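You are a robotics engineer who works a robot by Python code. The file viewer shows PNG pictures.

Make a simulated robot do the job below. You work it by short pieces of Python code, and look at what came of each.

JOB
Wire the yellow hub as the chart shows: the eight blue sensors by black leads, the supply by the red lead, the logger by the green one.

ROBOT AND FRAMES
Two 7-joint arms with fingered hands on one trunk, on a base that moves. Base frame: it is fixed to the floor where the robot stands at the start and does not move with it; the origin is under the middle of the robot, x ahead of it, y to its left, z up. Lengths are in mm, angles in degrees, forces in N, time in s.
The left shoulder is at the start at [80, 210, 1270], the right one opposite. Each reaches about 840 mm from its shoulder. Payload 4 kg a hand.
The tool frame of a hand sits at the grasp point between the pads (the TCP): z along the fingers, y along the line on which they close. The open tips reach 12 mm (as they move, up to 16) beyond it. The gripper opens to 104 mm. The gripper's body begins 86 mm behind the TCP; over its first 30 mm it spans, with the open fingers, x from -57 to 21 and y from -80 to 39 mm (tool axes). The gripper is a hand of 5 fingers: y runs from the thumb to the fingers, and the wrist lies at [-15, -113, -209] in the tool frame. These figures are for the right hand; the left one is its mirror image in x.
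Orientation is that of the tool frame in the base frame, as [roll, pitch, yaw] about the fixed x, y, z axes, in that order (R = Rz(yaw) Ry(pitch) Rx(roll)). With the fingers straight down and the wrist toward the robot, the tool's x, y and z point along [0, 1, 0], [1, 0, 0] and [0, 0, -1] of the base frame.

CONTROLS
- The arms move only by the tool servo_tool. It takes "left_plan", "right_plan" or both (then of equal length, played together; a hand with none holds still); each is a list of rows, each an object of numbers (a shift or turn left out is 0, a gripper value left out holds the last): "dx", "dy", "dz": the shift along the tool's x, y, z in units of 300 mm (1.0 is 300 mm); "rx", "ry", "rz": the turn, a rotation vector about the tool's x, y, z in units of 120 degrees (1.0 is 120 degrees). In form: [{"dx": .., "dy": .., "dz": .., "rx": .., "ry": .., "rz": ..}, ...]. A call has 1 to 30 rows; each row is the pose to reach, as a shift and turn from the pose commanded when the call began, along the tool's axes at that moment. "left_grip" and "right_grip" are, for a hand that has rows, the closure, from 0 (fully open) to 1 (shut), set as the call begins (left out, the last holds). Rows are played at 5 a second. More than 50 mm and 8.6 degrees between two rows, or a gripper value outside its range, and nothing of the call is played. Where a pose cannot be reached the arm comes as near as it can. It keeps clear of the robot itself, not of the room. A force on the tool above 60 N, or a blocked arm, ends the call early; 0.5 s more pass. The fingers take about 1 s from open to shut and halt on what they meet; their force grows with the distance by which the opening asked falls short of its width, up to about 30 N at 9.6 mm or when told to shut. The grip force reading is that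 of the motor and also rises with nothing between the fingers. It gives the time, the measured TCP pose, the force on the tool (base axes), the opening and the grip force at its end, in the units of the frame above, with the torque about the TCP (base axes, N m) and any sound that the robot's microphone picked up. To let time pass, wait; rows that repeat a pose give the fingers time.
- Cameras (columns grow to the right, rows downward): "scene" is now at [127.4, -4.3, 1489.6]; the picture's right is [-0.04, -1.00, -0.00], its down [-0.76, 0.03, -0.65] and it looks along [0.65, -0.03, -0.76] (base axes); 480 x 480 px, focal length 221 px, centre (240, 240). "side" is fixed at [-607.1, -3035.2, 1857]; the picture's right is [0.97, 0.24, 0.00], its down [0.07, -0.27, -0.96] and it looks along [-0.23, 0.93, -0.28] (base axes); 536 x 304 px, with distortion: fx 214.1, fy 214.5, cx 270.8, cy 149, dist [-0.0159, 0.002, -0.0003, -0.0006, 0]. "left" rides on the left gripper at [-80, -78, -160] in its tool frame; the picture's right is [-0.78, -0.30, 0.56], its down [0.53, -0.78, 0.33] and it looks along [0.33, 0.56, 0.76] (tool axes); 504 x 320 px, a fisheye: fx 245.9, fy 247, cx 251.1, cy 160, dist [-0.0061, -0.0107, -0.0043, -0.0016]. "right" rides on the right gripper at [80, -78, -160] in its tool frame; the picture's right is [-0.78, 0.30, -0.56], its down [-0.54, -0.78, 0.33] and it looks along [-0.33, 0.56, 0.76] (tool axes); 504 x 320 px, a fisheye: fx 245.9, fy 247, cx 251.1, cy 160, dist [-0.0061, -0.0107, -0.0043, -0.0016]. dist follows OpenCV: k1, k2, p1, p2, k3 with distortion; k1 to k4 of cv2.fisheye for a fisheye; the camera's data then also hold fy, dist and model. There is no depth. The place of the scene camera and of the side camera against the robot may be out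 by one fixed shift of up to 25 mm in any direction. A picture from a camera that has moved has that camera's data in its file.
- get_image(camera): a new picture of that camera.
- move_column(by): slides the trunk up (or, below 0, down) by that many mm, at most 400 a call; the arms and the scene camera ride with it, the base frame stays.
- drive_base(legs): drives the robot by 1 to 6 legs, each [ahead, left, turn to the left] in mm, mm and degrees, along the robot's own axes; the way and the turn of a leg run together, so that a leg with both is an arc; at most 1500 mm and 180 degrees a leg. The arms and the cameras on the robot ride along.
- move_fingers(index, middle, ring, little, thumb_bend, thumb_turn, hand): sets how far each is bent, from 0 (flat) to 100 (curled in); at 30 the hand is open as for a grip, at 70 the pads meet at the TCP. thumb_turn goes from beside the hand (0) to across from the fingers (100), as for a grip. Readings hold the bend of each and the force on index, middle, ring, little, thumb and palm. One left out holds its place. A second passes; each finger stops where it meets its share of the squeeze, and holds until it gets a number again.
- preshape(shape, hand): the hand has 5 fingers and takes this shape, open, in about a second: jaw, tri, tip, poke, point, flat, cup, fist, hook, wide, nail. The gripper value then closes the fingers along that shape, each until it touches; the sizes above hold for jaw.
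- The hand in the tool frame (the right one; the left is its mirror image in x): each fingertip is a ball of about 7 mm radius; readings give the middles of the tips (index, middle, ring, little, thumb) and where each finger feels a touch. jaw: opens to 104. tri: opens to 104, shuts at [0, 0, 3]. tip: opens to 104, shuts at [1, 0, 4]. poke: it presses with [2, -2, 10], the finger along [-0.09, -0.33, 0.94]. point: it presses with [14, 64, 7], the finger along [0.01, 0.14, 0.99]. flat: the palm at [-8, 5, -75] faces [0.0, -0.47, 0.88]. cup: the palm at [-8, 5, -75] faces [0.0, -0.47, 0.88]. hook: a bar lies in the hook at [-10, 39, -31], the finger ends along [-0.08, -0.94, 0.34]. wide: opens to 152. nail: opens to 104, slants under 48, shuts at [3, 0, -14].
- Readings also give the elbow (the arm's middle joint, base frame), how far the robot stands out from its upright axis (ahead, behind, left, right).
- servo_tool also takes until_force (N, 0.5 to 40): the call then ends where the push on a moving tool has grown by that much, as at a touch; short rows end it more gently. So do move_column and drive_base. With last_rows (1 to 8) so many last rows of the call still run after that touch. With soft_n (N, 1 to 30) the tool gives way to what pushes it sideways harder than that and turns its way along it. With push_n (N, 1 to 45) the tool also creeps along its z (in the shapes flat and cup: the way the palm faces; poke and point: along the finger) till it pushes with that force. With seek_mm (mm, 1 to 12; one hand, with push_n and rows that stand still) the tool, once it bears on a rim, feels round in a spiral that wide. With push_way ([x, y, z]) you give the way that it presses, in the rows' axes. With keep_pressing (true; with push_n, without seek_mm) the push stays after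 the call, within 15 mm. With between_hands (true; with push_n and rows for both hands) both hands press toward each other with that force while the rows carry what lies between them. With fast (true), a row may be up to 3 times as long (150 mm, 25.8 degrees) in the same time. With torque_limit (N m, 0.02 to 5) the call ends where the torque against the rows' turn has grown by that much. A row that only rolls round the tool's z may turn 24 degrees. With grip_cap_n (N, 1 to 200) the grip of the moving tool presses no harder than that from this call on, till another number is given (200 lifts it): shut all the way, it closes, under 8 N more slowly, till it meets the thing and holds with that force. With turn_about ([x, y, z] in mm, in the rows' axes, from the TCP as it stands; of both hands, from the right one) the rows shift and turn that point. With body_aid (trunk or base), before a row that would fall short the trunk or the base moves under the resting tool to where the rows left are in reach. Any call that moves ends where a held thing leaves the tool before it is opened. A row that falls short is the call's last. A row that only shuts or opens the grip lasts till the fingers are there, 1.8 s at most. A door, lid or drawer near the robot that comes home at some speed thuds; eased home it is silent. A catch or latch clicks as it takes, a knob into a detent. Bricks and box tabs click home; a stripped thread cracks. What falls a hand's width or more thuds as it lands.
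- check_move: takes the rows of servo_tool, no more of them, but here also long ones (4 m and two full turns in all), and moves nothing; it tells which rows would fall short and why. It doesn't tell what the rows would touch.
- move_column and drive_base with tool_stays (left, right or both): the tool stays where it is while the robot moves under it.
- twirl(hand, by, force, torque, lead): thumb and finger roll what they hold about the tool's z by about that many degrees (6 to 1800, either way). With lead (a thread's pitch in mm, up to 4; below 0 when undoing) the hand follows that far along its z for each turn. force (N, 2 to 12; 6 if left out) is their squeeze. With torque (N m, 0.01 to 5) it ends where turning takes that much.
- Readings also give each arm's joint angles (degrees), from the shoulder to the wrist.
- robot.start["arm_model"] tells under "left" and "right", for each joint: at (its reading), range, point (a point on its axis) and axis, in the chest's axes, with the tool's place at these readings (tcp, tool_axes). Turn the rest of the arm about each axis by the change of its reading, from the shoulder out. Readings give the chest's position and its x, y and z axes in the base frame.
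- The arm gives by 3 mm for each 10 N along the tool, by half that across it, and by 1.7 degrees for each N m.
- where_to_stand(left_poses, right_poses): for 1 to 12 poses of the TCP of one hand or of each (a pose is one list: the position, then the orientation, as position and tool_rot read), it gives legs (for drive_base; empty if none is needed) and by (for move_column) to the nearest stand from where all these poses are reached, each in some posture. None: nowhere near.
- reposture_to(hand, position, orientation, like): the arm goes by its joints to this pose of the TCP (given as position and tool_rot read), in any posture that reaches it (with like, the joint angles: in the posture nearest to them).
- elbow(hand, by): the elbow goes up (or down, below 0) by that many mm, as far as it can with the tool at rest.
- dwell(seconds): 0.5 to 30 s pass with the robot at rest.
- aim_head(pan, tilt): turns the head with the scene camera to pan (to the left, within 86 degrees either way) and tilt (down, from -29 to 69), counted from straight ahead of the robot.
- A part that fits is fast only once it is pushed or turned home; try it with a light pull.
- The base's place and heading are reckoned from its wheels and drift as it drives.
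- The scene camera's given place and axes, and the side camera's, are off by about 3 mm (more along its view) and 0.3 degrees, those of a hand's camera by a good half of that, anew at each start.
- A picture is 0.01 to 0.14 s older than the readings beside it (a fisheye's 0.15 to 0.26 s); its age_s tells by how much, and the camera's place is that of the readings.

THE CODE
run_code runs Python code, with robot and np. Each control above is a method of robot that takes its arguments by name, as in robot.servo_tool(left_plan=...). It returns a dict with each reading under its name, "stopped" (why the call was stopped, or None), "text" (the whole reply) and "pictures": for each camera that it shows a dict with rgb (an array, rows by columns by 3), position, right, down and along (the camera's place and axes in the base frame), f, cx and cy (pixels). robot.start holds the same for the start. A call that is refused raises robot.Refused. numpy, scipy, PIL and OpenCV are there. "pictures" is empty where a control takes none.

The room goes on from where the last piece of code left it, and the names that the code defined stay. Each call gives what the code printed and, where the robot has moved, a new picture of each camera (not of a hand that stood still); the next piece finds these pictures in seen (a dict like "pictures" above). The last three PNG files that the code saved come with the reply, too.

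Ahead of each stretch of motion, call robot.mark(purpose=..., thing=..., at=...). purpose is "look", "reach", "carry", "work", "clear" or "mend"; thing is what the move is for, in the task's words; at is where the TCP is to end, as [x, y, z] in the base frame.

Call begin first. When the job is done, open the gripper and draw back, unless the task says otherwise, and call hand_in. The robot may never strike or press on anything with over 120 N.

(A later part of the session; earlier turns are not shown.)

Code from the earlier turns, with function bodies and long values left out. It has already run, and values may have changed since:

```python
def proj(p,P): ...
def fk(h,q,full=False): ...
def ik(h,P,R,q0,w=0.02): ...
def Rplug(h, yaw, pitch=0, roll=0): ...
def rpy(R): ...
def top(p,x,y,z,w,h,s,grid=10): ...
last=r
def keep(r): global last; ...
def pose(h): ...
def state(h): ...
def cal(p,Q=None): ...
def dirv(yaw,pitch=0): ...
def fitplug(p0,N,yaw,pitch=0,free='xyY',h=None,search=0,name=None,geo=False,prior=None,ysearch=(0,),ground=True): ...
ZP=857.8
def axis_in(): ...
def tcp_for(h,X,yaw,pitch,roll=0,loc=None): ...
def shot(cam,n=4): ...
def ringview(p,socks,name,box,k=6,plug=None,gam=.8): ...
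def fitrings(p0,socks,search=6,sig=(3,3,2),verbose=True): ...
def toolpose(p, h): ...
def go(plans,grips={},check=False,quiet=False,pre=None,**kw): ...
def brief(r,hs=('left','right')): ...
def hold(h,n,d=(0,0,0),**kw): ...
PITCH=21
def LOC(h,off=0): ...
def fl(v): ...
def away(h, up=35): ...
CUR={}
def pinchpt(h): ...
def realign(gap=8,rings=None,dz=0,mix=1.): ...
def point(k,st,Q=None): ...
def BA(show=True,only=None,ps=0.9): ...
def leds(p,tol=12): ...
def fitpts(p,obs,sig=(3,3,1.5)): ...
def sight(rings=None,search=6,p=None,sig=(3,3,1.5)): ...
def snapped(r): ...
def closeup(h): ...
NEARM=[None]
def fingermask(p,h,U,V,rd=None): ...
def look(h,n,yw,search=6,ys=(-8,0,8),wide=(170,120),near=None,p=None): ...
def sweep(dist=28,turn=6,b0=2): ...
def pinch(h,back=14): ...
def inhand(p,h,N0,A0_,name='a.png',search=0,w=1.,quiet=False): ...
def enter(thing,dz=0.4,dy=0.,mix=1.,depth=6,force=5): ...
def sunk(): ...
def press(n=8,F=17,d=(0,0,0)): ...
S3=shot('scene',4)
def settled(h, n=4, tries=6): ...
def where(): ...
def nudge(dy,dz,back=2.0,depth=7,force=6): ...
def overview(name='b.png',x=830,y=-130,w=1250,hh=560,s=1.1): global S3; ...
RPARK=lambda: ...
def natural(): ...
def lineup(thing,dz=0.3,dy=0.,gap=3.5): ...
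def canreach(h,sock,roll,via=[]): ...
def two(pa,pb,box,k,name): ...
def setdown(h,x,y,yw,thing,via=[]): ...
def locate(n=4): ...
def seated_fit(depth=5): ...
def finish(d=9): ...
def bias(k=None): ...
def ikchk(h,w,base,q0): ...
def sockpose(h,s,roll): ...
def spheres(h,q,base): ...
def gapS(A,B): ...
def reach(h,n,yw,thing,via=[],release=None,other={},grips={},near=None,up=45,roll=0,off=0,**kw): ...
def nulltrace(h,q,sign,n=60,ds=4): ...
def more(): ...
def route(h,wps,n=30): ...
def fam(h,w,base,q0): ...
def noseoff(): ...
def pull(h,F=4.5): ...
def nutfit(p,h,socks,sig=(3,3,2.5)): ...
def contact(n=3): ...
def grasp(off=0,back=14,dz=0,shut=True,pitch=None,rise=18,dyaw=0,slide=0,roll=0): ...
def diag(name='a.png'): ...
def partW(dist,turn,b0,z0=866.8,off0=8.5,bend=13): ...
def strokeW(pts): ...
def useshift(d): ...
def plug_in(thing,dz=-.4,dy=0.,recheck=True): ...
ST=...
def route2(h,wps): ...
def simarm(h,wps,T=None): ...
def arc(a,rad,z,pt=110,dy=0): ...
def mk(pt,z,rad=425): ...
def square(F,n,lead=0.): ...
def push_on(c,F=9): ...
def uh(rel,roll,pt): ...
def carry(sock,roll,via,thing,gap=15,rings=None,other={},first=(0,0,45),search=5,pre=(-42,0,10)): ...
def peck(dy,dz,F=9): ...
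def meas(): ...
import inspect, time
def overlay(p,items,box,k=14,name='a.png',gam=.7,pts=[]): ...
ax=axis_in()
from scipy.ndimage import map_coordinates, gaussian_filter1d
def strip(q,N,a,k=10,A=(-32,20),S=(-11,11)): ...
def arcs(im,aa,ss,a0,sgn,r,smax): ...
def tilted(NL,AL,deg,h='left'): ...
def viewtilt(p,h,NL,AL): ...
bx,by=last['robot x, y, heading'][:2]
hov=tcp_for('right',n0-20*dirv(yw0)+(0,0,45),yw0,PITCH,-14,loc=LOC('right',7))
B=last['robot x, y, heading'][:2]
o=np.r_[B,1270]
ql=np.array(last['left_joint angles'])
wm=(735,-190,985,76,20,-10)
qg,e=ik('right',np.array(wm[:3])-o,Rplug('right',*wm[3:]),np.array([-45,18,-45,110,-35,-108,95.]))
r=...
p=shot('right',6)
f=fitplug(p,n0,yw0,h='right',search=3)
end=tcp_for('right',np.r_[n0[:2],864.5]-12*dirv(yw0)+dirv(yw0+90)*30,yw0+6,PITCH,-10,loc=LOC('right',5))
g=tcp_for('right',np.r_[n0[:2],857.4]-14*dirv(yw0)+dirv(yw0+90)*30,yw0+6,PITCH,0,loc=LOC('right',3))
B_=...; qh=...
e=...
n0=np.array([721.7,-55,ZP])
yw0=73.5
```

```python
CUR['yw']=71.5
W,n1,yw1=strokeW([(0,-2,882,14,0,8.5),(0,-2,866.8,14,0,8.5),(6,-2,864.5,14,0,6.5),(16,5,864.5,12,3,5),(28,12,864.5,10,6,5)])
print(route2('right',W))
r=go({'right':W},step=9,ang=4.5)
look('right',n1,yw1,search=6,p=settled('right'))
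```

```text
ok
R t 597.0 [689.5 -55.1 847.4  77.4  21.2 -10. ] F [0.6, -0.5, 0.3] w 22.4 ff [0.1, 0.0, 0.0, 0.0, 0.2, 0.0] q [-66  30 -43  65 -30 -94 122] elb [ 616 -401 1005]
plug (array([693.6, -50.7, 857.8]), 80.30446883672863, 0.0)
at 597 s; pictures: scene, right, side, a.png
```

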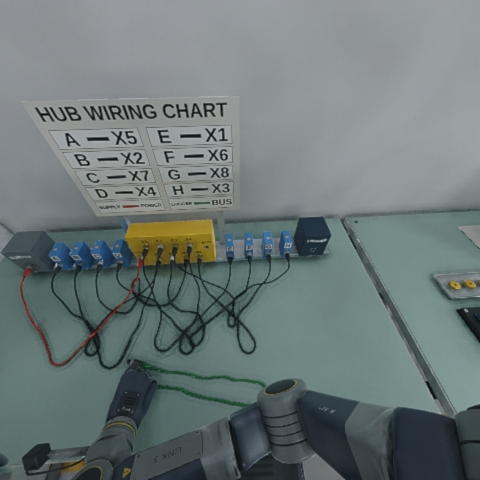

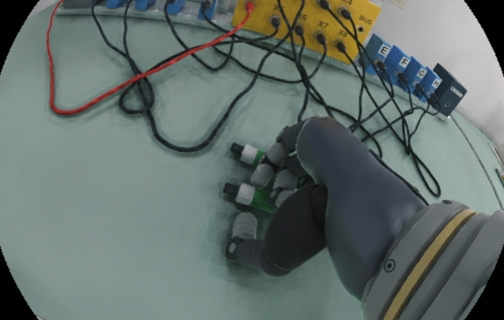

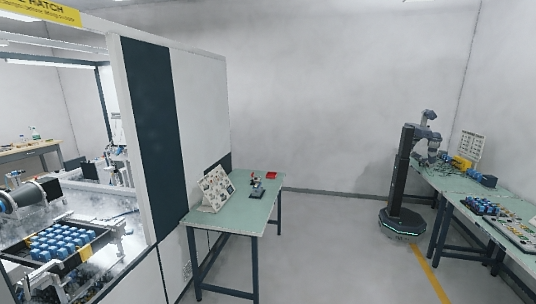

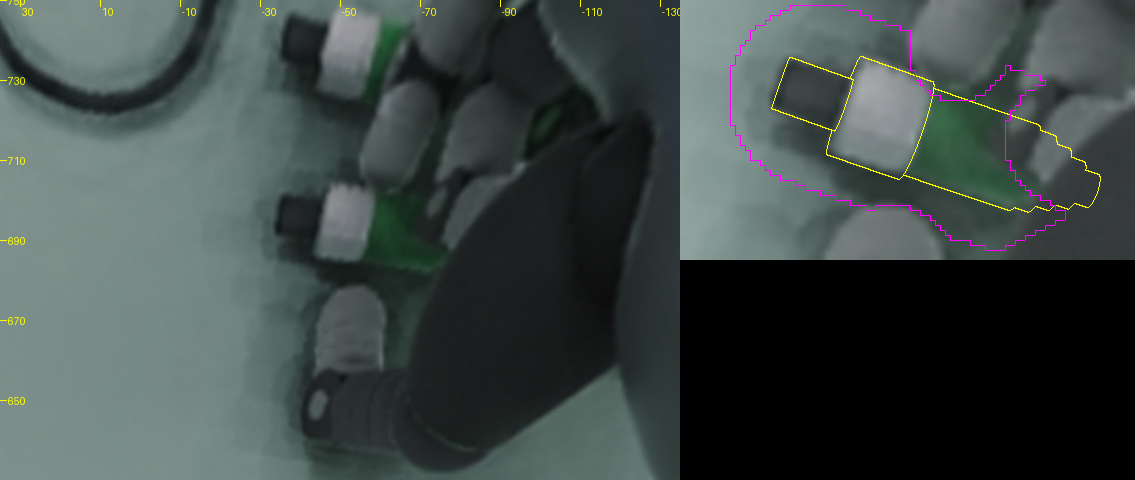

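```python
ok=grasp(rise=1,off=3); print(ok)
```

```text
R t 597.9 [690.7 -64.  844.5  80.1  21.2  -0.1] F [0.9, 0.2, 0.4] w 22.4 ff [0.0, 0.0, 0.0, 0.0, 0.0, 0.0] q [-60  26 -41  74 -25 -88 115] elb [ 614 -427  997]
R t 600.4 [689.4 -63.1 843.9  80.1  21.3   0.1] F [0.3, -0.5, 3.2] w 9.9 ff [7.2, 0.1, 0.0, 0.0, 6.3, 0.0] q [-60  26 -40  73 -25 -88 116] elb [ 614 -427  997]
  > right_mean force: [-0.7, -0.74, 3.63]
  > right_touch: [[1.0, 8.4, -11.9], -, -, -, [2.6, -8.1, -14.6]]
in hand: nut [16.8 -1.1 -9.4] skew 1.4
True
at 600 s; pictures: scene, right, side, c.png
```

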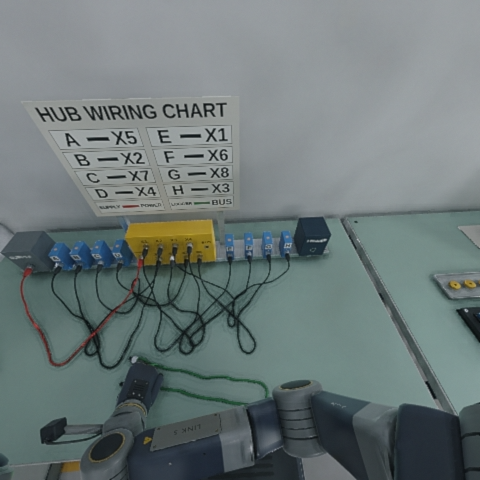

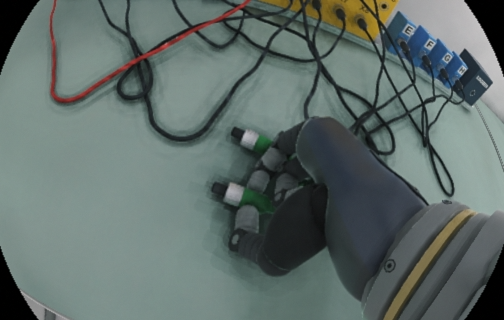

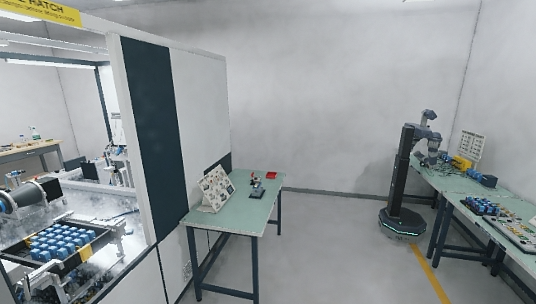

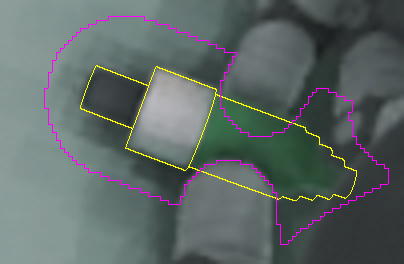

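```python
via=[(755,-125,975,55,21,10),(880,-205,985,20,22,27)]
res=carry('BUS',32,via,'green lead plug into BUS',gap=18,rings=['BUS'],pre=(-35,-3,16))
print(res)
```

```text
R t 604.5 [ 988.3 -226.   935.7    4.8   22.6   31.5] F [-0.2, 0.3, -0.5] w 6.9 ff [27.2, 0.0, 0.0, 0.1, 26.9, 0.0] q [-49  41  16  71 -26 -98 127] elb [ 661 -382 1031]
  > right_touch: [[3.1, 5.7, -13.1], -, -, -, [3.5, -7.6, -14.0]]
camera shift [ 2.4 -1.6  0.4] {'BUS': 0.73}
nut [1000.7 -233.5  948.1] yaw 5.9 pitch 1.7 | tool nut [16.3 -0.7 -9.3] tip [31.4 -1.2 -3.2] lean 21.9 skew -2.0
tip - socket (along,left,up) [-16.5   1.4   0. ]
None
at 604 s; pictures: scene, right, side, a.png
```

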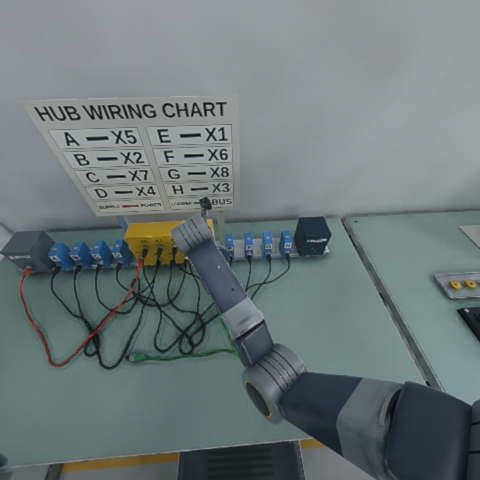

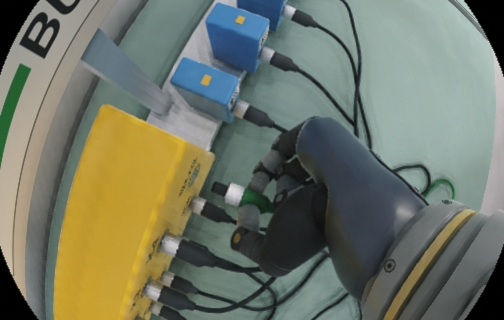

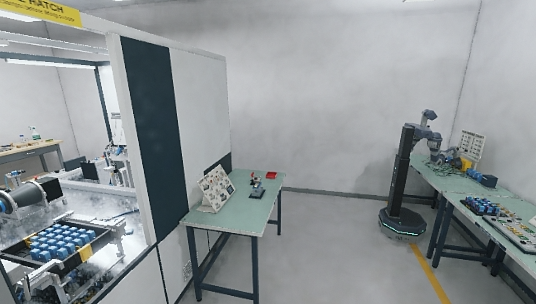

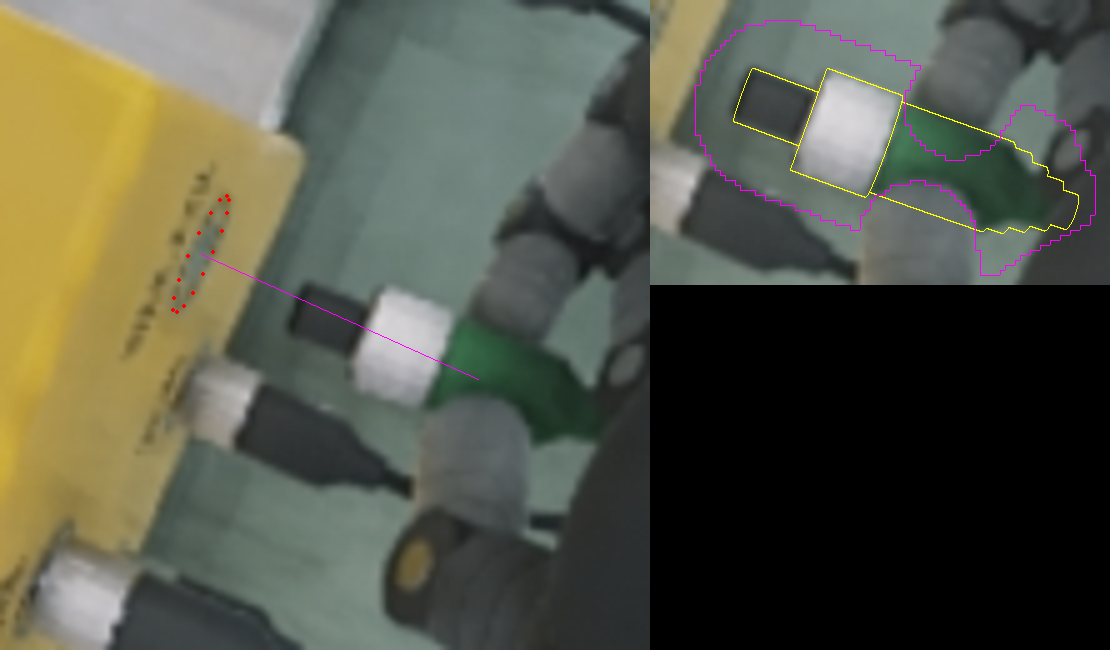

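```python
p=shot('right',16); CUR['raw']=p
qa=fitpts(p,leds(p)); qb=nutfit(p,'right',['X4','X8','X3','E','F'])
NLx,ALx=inhand(qa,'right',CUR['NL2'],CUR['AL2'],name='c.png')
def strip(q,N,a,k=10,A=(-32,20),S=(-11,11)):
    v=N-q['position']; v/=np.linalg.norm(v); lat=np.cross(v,a); lat/=np.linalg.norm(lat); al=np.cross(lat,v); al*=np.sign(al@a)
    aa=np.arange(A[0],A[1],1/k); ss=np.arange(S[0],S[1],1/k); X=N+aa[None,:,None]*al+ss[:,None,None]*lat
    uv=proj(q,X.reshape(-1,3)).reshape(len(ss),len(aa),2)
    im=np.stack([map_coordinates(q['rgb'][...,c].astype(float),[uv[...,1],uv[...,0]],order=3) for c in range(3)],-1)
    return im[...,[1,0,2]] if CUR['sock'] in('BUS','LOG') else im,aa,ss,np.degrees(np.arcsin(a@v))
t=viewtilt(qa,'right',NLx,ALx)
for qq in (qa,qb,CUR['pic']):
    P,R=toolpose(qq,'right'); print(P+R@(NLx+16.2*ALx)-point('BUS',ST), 'plug dir',R@ALx*57.3)
print(point('BUS',ST),point('X4',ST),point('X8',ST),bias(1.3))
uv=proj(cal(qa),point('BUS',ST)); ringview(qa,['BUS','X4','X8'],'a.png',(int(uv[0]-45),int(uv[1]-35),int(uv[0]+65),int(uv[1]+95)),k=7)
```

```text
camera shift [ 2.8 -1.5  0.6] ['lE', 'lF'] rms px 0.13
X4 [-2.7  0.1  0. ]; X8 [-2.5  1.7  0. ]; X3 [-2.8  2.3  0. ]; E [-2.8  3.1  0. ]; F [-3.   3.2  0. ]; shift [ 2.5 -2.2  2. ] res [-0.5  1.6  0.1  0.2  0.4 -1.4  0.1 -0.4 -0.2 -0.1]
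nut [1001.1 -233.4  948.4] yaw 5.8 pitch 1.8 | tool nut [16.4 -0.8 -9.3] tip [31.4 -1.3 -3.3] lean 21.8 skew -1.9
extra tilt away from camera: rear -0.1 front 11.3
[-16.1   1.    0.3] plug dir [57.   5.8  1.8]
[-16.4   0.2   1.7] plug dir [57.   5.8  1.8]
[-16.5   0.8   0.1] plug dir [57.   5.8  1.8]
[1033.3 -232.7  948.6] [1031.6 -182.6  966.3] [1032.3 -203.8  903.7] {'dy': -0.14345965366828456, 'dz': 1.273466046315634}
at 604 s; pictures: c.png, a.png
```

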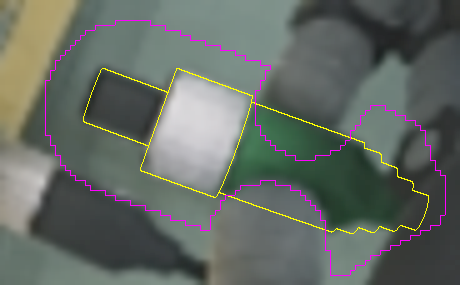

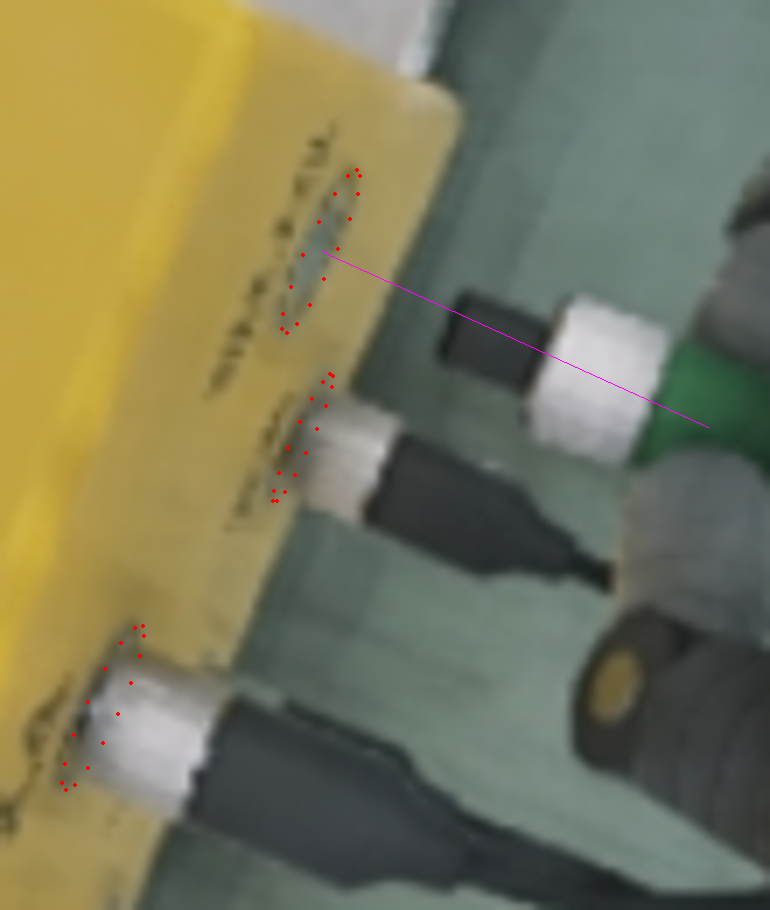

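```python
CUR['NL2'],CUR['AL2']=NLx,ALx
useshift((2.6,-1.6,0.7))
lineup('green lead plug into BUS',gap=5.5,**bias(1.3)); print('by the arm',noseoff())
def meas2(socks):
    h,sock=CUR['h'],CUR['sock']; p=shot(h,10); CUR['raw']=p; qa=fitpts(p,leds(p)); qb=nutfit(p,h,socks)
    NL,AL=inhand(qa,h,CUR['NL2'],CUR['AL2'],name='c.png')
    for qq in(qa,qb):
        P,R=toolpose(qq,h); print(P+R@(NL+16.2*AL)-point(sock,ST),'dir',(R@AL-axis_in())*57.3)
    uv=proj(cal(qa),point(sock,ST)); ringview(qa,[sock],'a.png',(int(uv[0]-40),int(uv[1]-40),int(uv[0]+70),int(uv[1]+90)),k=7); return NL,AL
NLx,ALx=meas2(['X4','X8','X3','E','F'])
```

```text
[-16.3   1.4   0.4]
R t 605.2 [ 998.8 -226.2  935.9    0.3   20.9   31.9] F [-0.5, -0.2, -0.2] w 6.9 ff [27.3, 0.0, 0.0, 0.1, 26.8, 0.0] q [-48  44  17  67 -27 -98 130] elb [ 671 -375 1041]
  > right_touch: [[3.2, 6.0, -12.4], -, -, -, [2.7, -8.7, -13.8]]
by the arm [-5.8 -0.8 -1.4]
camera shift [ 4.2 -1.1  0.2] ['lE', 'lF'] rms px 0.11
X4 [-4.1 -0.4  0. ]; X8 [-4.2  1.2  0. ]; X3 [-3.9  0.3  0. ]; E [-4.3  2.7  0. ]; F [-4.4  2.3  0. ]; shift [ 4.1 -1.5  2.2] res [-0.3  1.1  0.  -0.1  0.4 -0.2  0.2 -0.7 -0.3  0.1]
nut [1012.3 -233.2  949.3] yaw 2.7 pitch 0.4 | tool nut [16.2 -0.8 -9.2] tip [31.2 -1.5 -3.1] lean 22.0 skew -2.4
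[-4.8  0.2  0.8] dir [-0.   0.7  0.4]
[-5.  -0.2  2.9] dir [-0.   0.7  0.4]
at 606 s; pictures: scene, right, side, c.png, a.png
```

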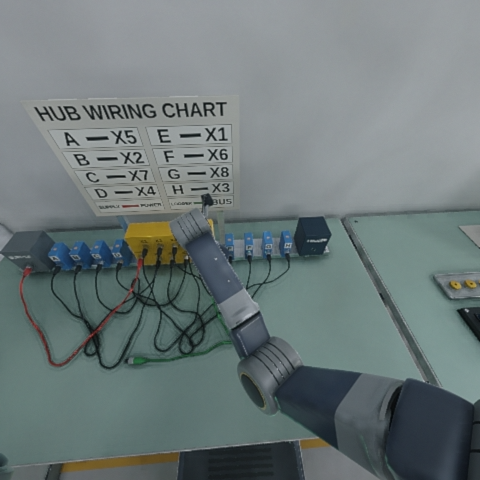

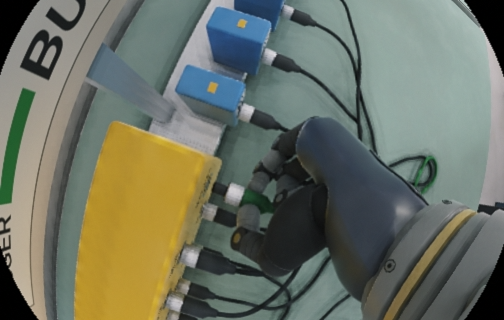

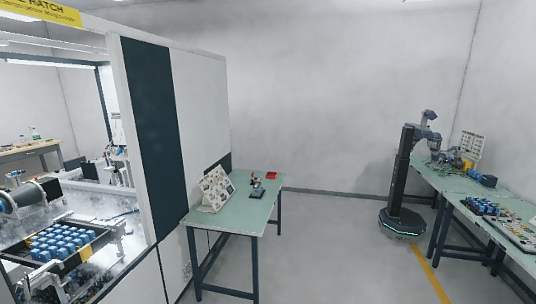

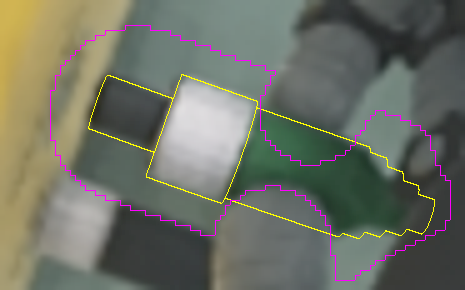

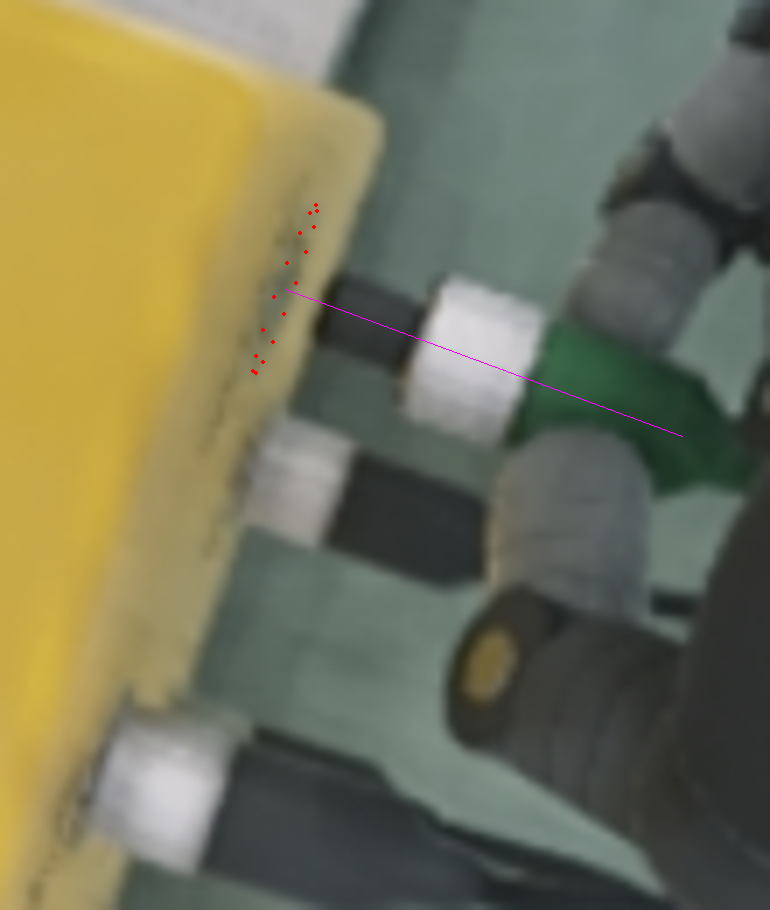

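```python
CUR['NL2'],CUR['AL2']=NLx,ALx
e=noseoff(); CUR['home']=CUR['home']+np.array([0,e[1],e[2]+.5])
th=-pose('right')[1][:,1]; th-=(th@ax)*ax
hold('right',9,d=np.array([0,0,.5])+th*.2,push_n=9,way=ax); d=sunk(); CUR['pull']=0
if d>4.0:
    s=square(19,8,1.2)
    if not s and noseoff()[0]>8: s=press(8,19,d=[th*1,th*2+(0,0,.5),th*2.5+(0,0,1)])
closeup('right'); print(CUR['pull'])
```

```text
R t 608.2 [1009.8 -225.8  937.4    0.3   20.9   31.9] F [-7.7, -0.8, -0.5] w 6.8 ff [28.8, 0.1, 0.1, 0.1, 27.6, 0.1] q [-47  46  17  64 -27 -97 130] elb [ 678 -374 1045]
  > right_mean force: [-4.57, -0.42, -0.71]
  > right_touch: [[2.9, 7.1, -13.6], -, -, -, [3.5, -7.8, -12.8]]
nose at (depth,left,up) [5.2 0.  1. ]
R t 610.1 [1013.7 -225.1  937.1   -0.2   20.5   31.7] F [-16.5, -3.2, -0.5] w 7.0 ff [30.5, 0.0, 0.0, 0.0, 28.4, 0.0] q [-46  48  17  61 -27 -96 130] elb [ 685 -367 1056]
  > right_mean force: [-13.41, -2.97, -0.29]
  > right_touch: [[2.0, 7.0, -12.9], -, -, -, [2.4, -7.7, -14.5]]
  > heard: snap
nose at (depth,left,up) [9.2 0.5 0.6]
R t 611.2 [1012.8 -224.6  937.     0.1   20.8   31.8] F [7.0, 0.9, -0.4] w 6.5 ff [27.7, 0.0, 0.0, 0.0, 27.1, 0.0] q [-47  46  17  64 -27 -97 130] elb [ 680 -370 1049]
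  > right_mean force: [5.6, -0.04, -0.62]
  > right_touch: [[2.9, 5.7, -12.9], -, -, -, [3.0, -7.8, -13.1]]
pull 5.6 N, gave 0.9 mm of 13.6
5.595257812522658
at 611 s; pictures: scene, right, side, a.png
```

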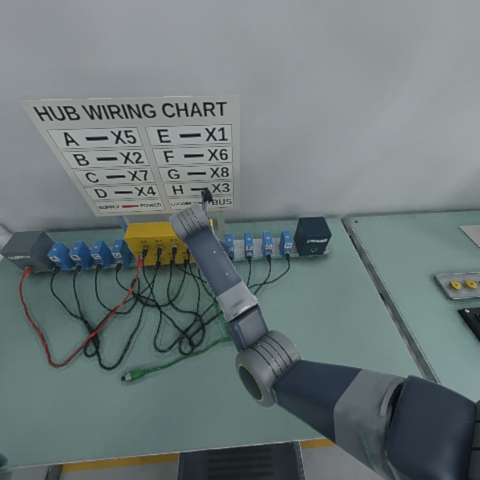

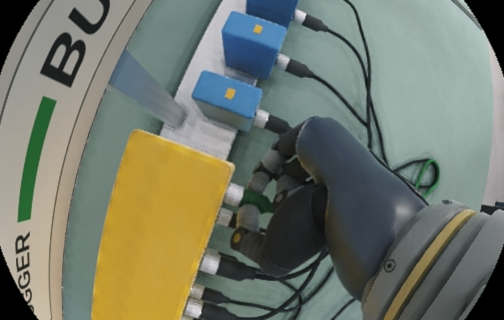

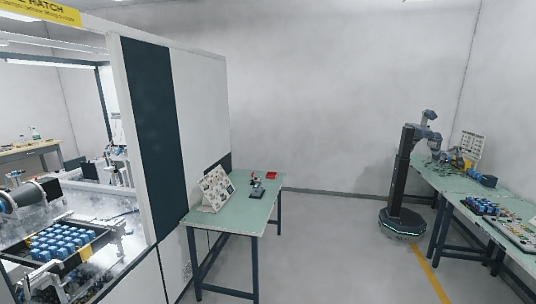

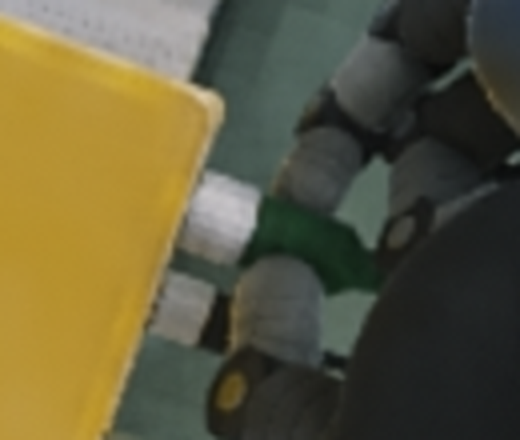

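```python
overview(x=780,y=-250,w=760,hh=480,s=1.5)
top(cal(S3),700,-70,ZP,160,120,5,20).save('a.png')
time.sleep(1.5); S4=shot('scene',4); top(cal(S4),700,-70,ZP,160,120,5,20).save('c.png')
```

```text
at 611 s; pictures: b.png, a.png, c.png
```

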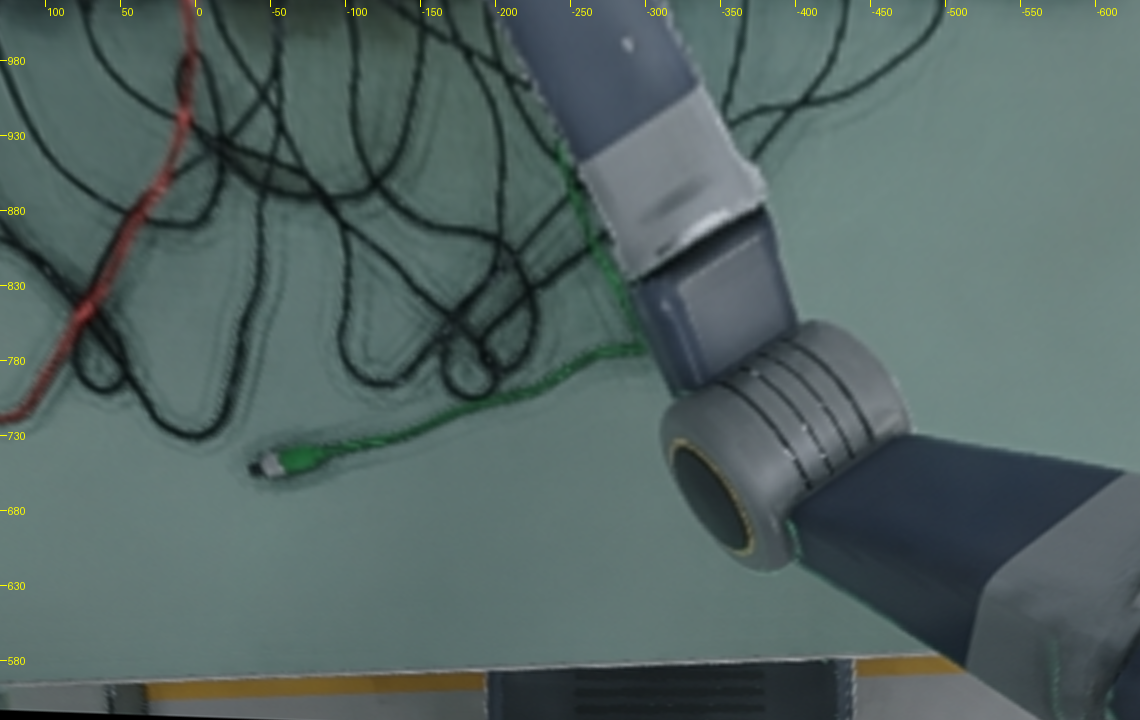

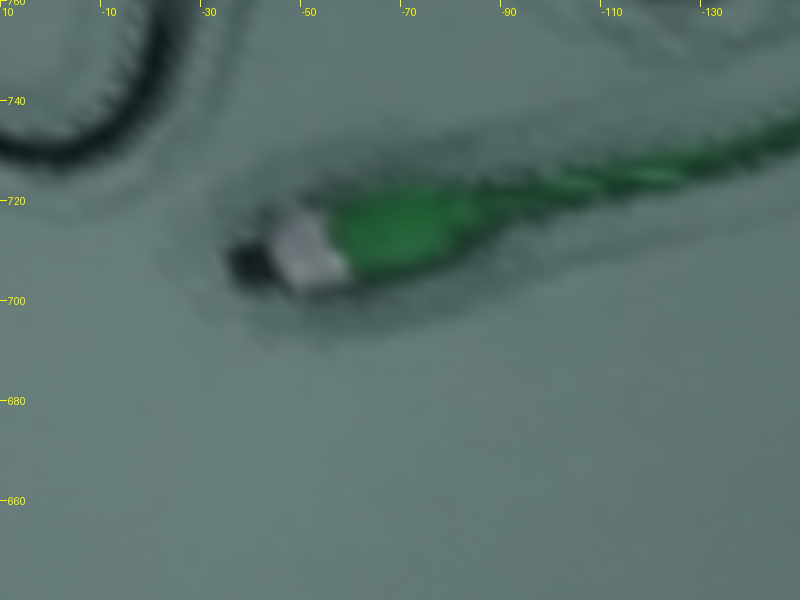

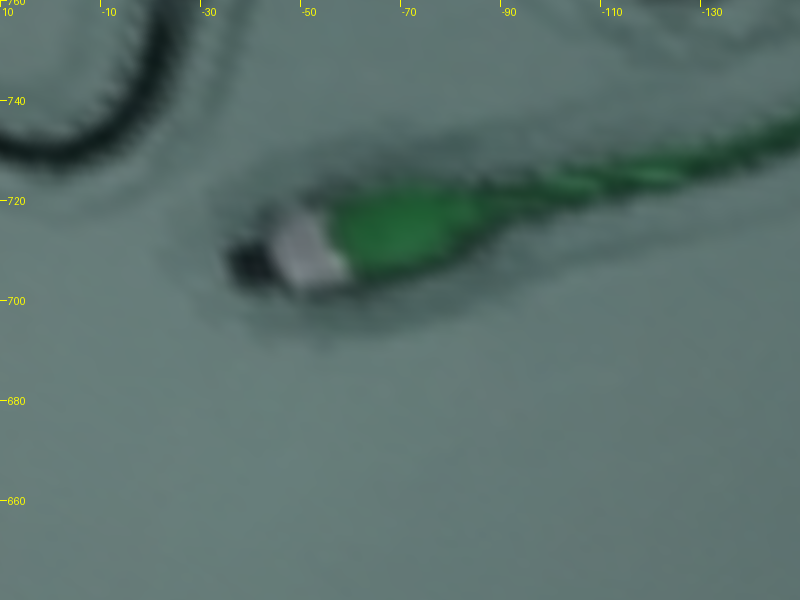

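```python
f=fitplug(S4,(710,-51,ZP),103,search=3); print(f)
n2,yw2=f[0],f[1]
hov=tcp_for('right',np.r_[n2[:2],ZP]-20*dirv(yw2)+(0,0,40),yw2,PITCH,0,loc=LOC('right',0))
a=away('right',30)
WR=[a,a+np.r_[-60,0,28,8,0,-6],(800,-150,985,65,21,8),hov]
g=tcp_for('right',np.r_[n2[:2],857.4]-14*dirv(yw2),yw2,PITCH,0,loc=LOC('right'))
chk=route2('right',WR+[g]); print(chk)
if chk=='ok':
    robot.mark(purpose='reach',thing='other plug of the green lead',at=fl(g[:3]))
    r=go({'right':WR},{'right':0.79},pre=('right',[ax*3]*2),step=36,ang=7)
    if not r['stopped']: look('right',n2,yw2,search=9,p=settled('right'))
```

```text
(array([710.4, -53.7, 857.8]), 103.97379310480993, 0.0)
ok
R t 615.9 [710.9 -71.3 885.6 103.8  21.   -0.3] F [0.2, 0.1, 0.7] w 22.8 ff [0.0, 0.0, 0.0, 0.1, 0.1, 0.0] q [-67  16 -13  90 -24 -73  74] elb [ 575 -466  978]
plug (array([706.7, -49.5, 857.8]), 103.52280415742277, 0.0)
at 616 s; pictures: scene, right, side, a.png
```

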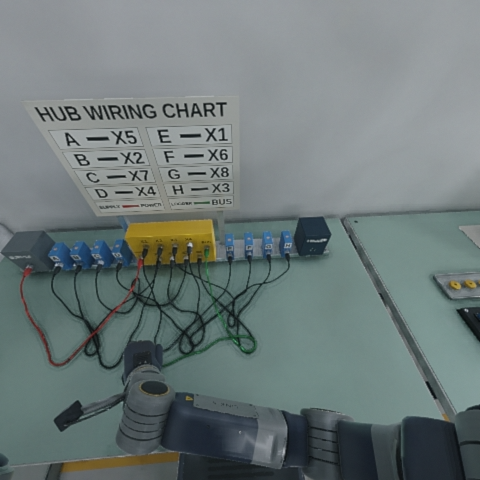

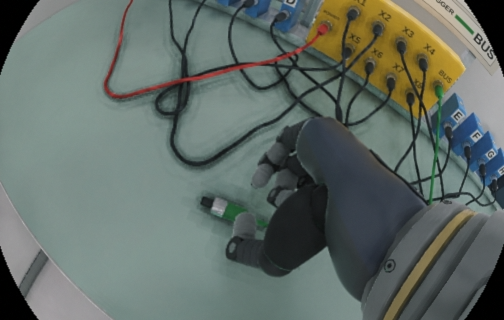

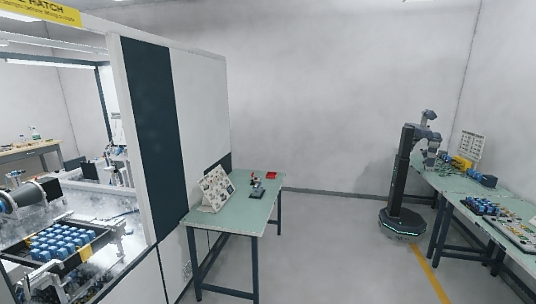

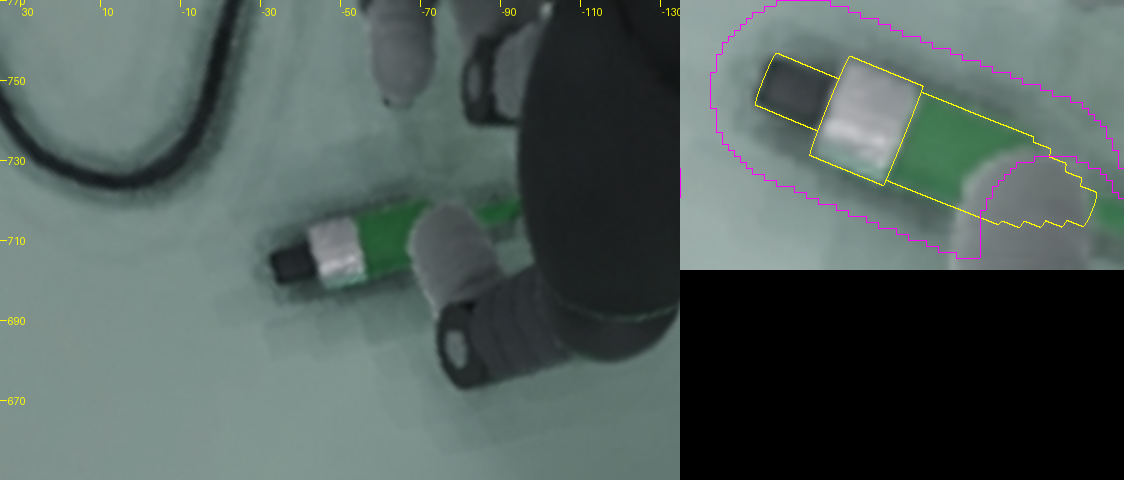

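```python
ok=grasp(); print(ok)
if ok:
    NLs,ALs=CUR['NL'].copy(),CUR['AL'].copy()
    wL=sockpose('right','LOG',3); print(np.round(wL))
    for via in ([(745,-150,950,85,21,0),(830,-380,975,45,21,2),(930,-545,945,12,21,3)],[(760,-170,950,80,21,0),(850,-400,970,40,21,2),(940,-550,940,10,21,3)]):
        print(route2('right',[state('right')+np.r_[0,0,45,0,0,0]]+via+[wL+np.r_[-50,0,0,0,0,0],wL]))
```

```text
R t 617.1 [712.  -61.2 843.8 103.7  21.1   0.4] F [0.5, -0.7, 0.8] w 22.8 ff [0.0, 0.4, 0.1, 0.0, 0.3, 0.0] q [-67  16 -13  82 -25 -66  78] elb [ 574 -469  976]
  > right_touch: [-, [-8.1, 2.4, -23.0], -, -, -]
R t 619.9 [712.2 -62.1 842.9 103.7  21.1   0.4] F [-0.6, 0.2, 2.2] w 10.6 ff [6.7, 0.0, 0.0, 0.0, 5.4, 0.0] q [-67  16 -13  82 -25 -66  78] elb [ 574 -465  976]
  > right_mean force: [-0.23, -0.63, 3.3]
  > right_touch: [[3.5, 8.2, -12.4], -, -, -, [3.5, -8.1, -15.7]]
in hand: nut [15.5 -0.9 -9.9] skew -0.2
True
[1038. -577.  890.    5.   21.    3.]
ok
ok
at 620 s; pictures: scene, right, side, c.png
```

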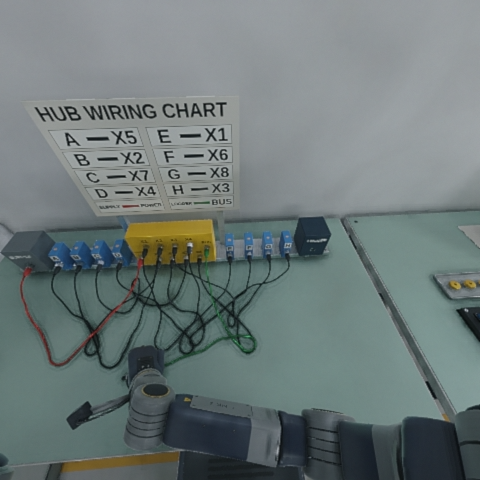

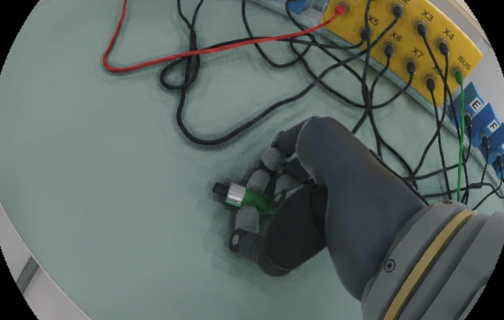

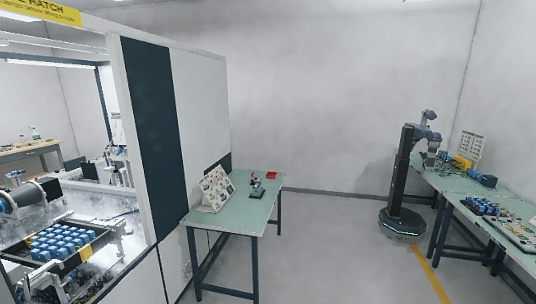

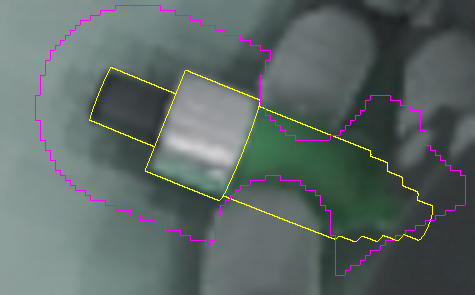

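```python
via=[(730,-160,955,88,21,0),(810,-390,980,45,21,2),(920,-555,945,12,21,3)]
res=carry('LOG',3,via,'green lead plug into the logger',gap=20,rings=['LOG'],pre=(-35,0,12))
print(res)
```

```text
R t 625.1 [ 999.1 -578.9  887.8    4.3   21.4    2.9] F [-0.5, 0.0, -0.6] w 7.9 ff [25.8, 0.0, 0.0, 0.0, 26.1, 0.0] q [-26  20  25  88 -41 -84  90] elb [ 617 -484  983]
  > right_touch: [[4.4, 6.9, -13.5], -, -, -, [3.7, -7.2, -14.7]]
camera shift [-0.6 -1.8 -0.1] ['lH'] rms px 0.01
nut [1007.7 -578.3  902. ] yaw 7.6 pitch -1.4 | tool nut [15.1 -0.5 -9.3] tip [30.  -1.4 -3. ] lean 23.0 skew -3.5
tip - socket (along,left,up) [-21.4   1.9  -2.4]
None
at 625 s; pictures: scene, right, side, a.png
```

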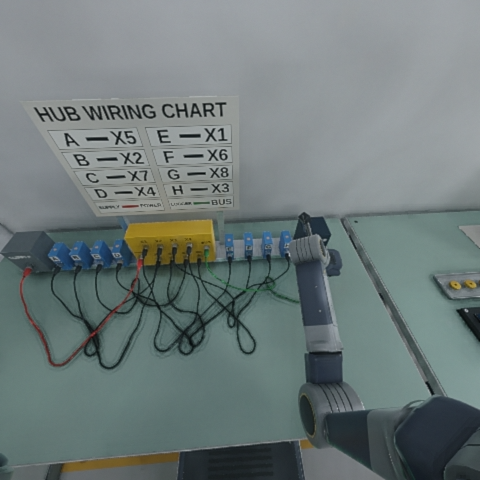

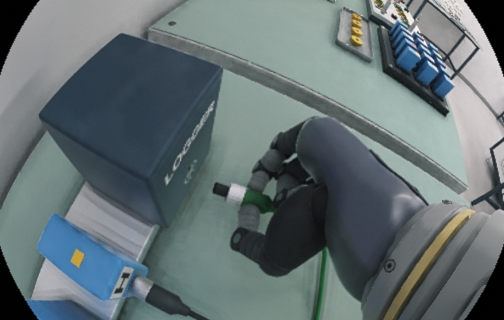

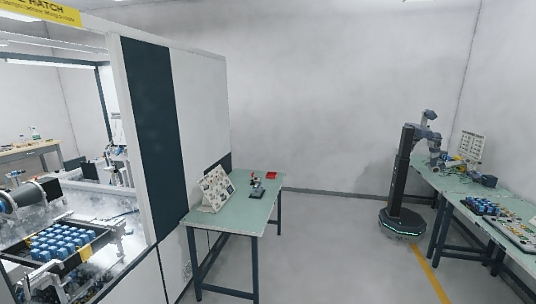

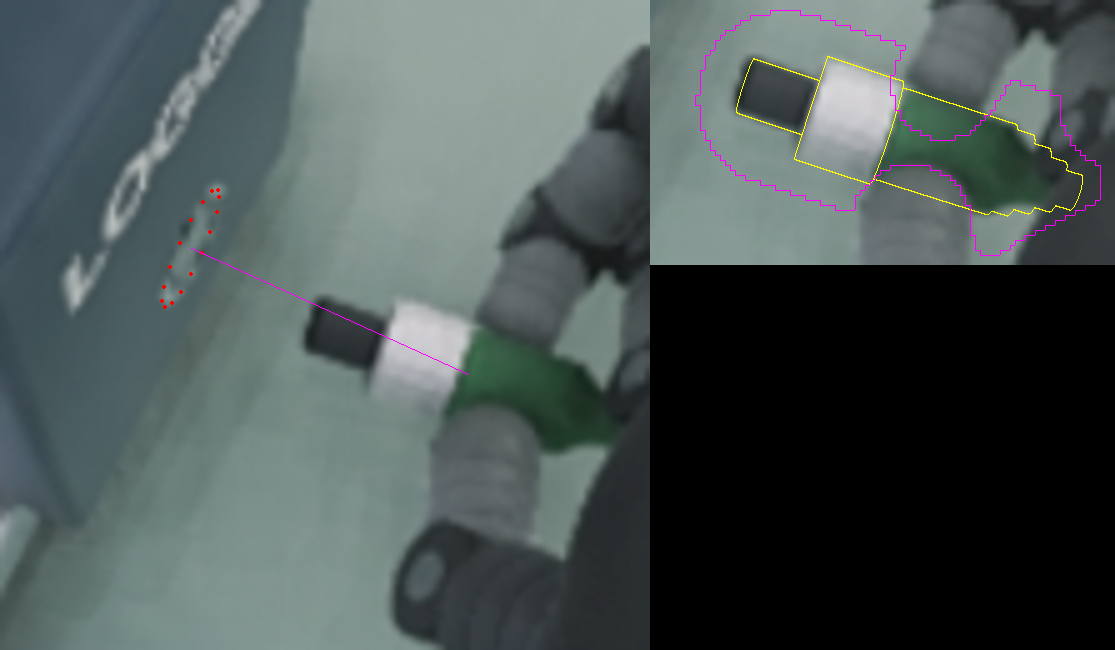

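```python
print(point('SUP',ST),point('LOG',ST),point('H',ST),point('A',ST))
p=shot('right',16); CUR['raw']=p; qa=fitpts(p,leds(p)); qr_=fitrings(p,['LOG'],search=3); qb=nutfit(p,'right',['H'])
qs=fitpts(S3,leds(S3)); uv=proj(cal(qs),point('LOG',ST)); ringview(qs,['LOG','H'],'b.png',(int(uv[0]-35),int(uv[1]-22),int(uv[0]+20),int(uv[1]+18)),k=14,gam=.55)
NLx,ALx=inhand(qa,'right',CUR['NL2'],CUR['AL2'],name='c.png')
uv=proj(cal(qa),point('LOG',ST)); ringview(qa,['LOG'],'a.png',(int(uv[0]-22),int(uv[1]-22),int(uv[0]+22),int(uv[1]+22)),k=16,gam=.6)
for qq in (qa,qr_,qb):
    P,R=toolpose(qq,'right'); print(P+R@(NLx+16.2*ALx)-point('LOG',ST))
print(bias(1.3))
```

```text
[1014.1  319.9  904.2] [1045.2 -577.3  904. ] [1042.4 -488.1  903.5] [1017.5  230.2  903.5]
camera shift [-0.6 -1.8 -0.1] ['lH'] rms px 0.01
camera shift [-0.7 -0.9  0.3] {'LOG': 0.46}
H [0.6 2.9 0. ]; shift [-0.5 -2.8 -0.2] res [ 0. -0.]
camera shift [ 0.9 -1.8 -0.4] ['lA', 'lB', 'lC', 'lD', 'lH'] rms px 0.14
nut [1007.8 -578.3  902. ] yaw 7.8 pitch -1.1 | tool nut [15.1 -0.5 -9.3] tip [30.1 -1.4 -3. ] lean 22.7 skew -3.7
[-21.4   1.2  -2.3]
[-21.5   2.2  -1.8]
[-21.3   0.2  -2.4]
{'dy': 0.48856559896324603, 'dz': 1.1793275396857956}
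at 625 s; pictures: b.png, c.png, a.png
```

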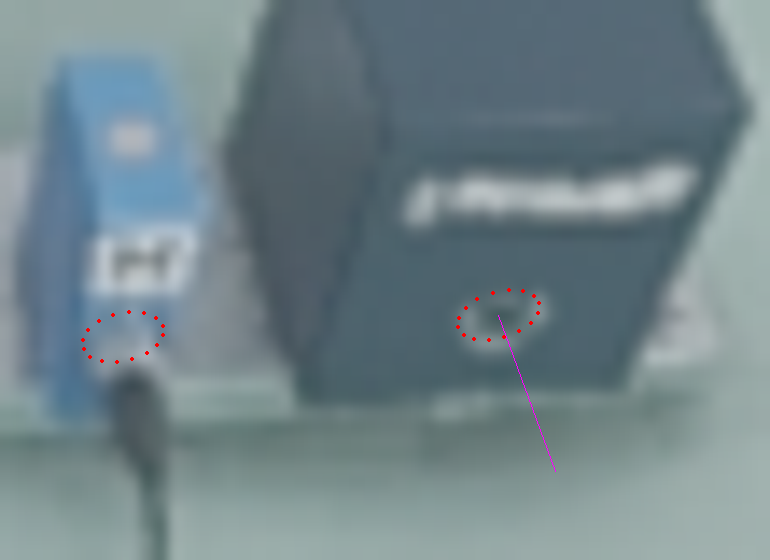

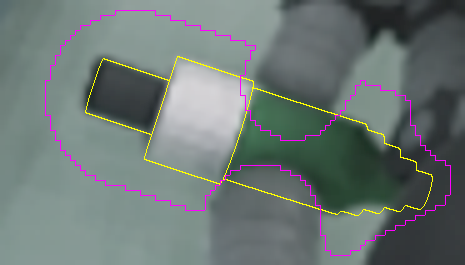

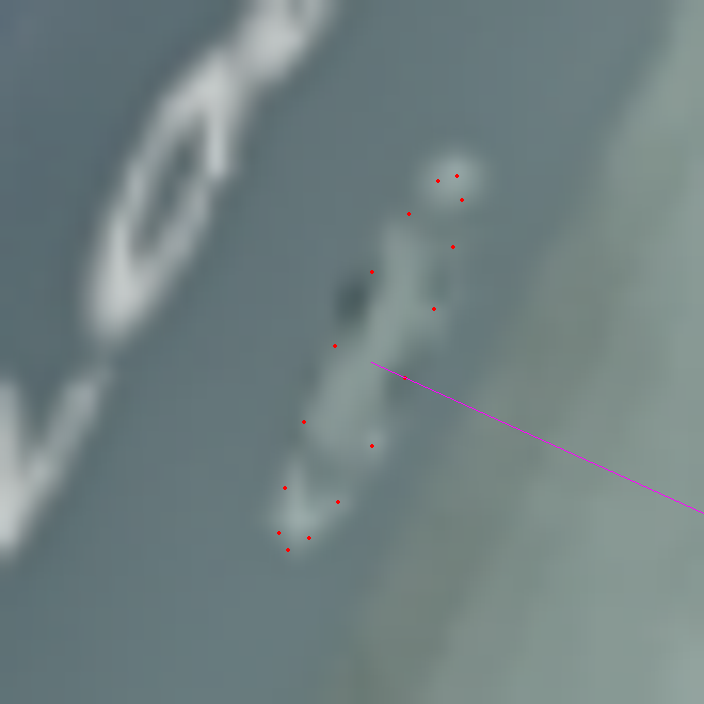

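```python
CUR['NL2'],CUR['AL2']=NLx,ALx
useshift((-0.6,-1.2,0.1))
lineup('green lead plug into the logger',gap=5.5,**bias(1.2)); print('by the arm',noseoff())
NLx,ALx=meas2(['H'])
```

```text
[-21.3   2.5  -2.1]
R t 626.0 [1014.1 -577.9  890.5   -1.4   22.4    3.1] F [-0.1, 0.3, 0.7] w 7.9 ff [25.9, 0.0, 0.1, 0.0, 26.0, 0.1] q [-26  24  25  83 -45 -85  96] elb [ 636 -469  987]
  > right_touch: [[3.8, 7.3, -14.3], -, -, -, [2.8, -8.7, -14.8]]
by the arm [-6.5 -0.2  0. ]
camera shift [3.8 0.5 0.2] ['lH'] rms px 0.01
H [-3.9  0.8  0. ]; shift [ 3.8 -0.8 -0. ] res [-0. -0.]
nut [1025.7 -577.5  904.7] yaw 2.3 pitch -0.3 | tool nut [15.  -0.4 -9.3] tip [29.9 -1.4 -2.9] lean 23.1 skew -3.9
[-3.3  0.4  0.6] dir [-0.   0.3 -0.3]
[-3.2 -0.9  0.4] dir [-0.   0.3 -0.3]
at 626 s; pictures: scene, right, side, c.png, a.png
```

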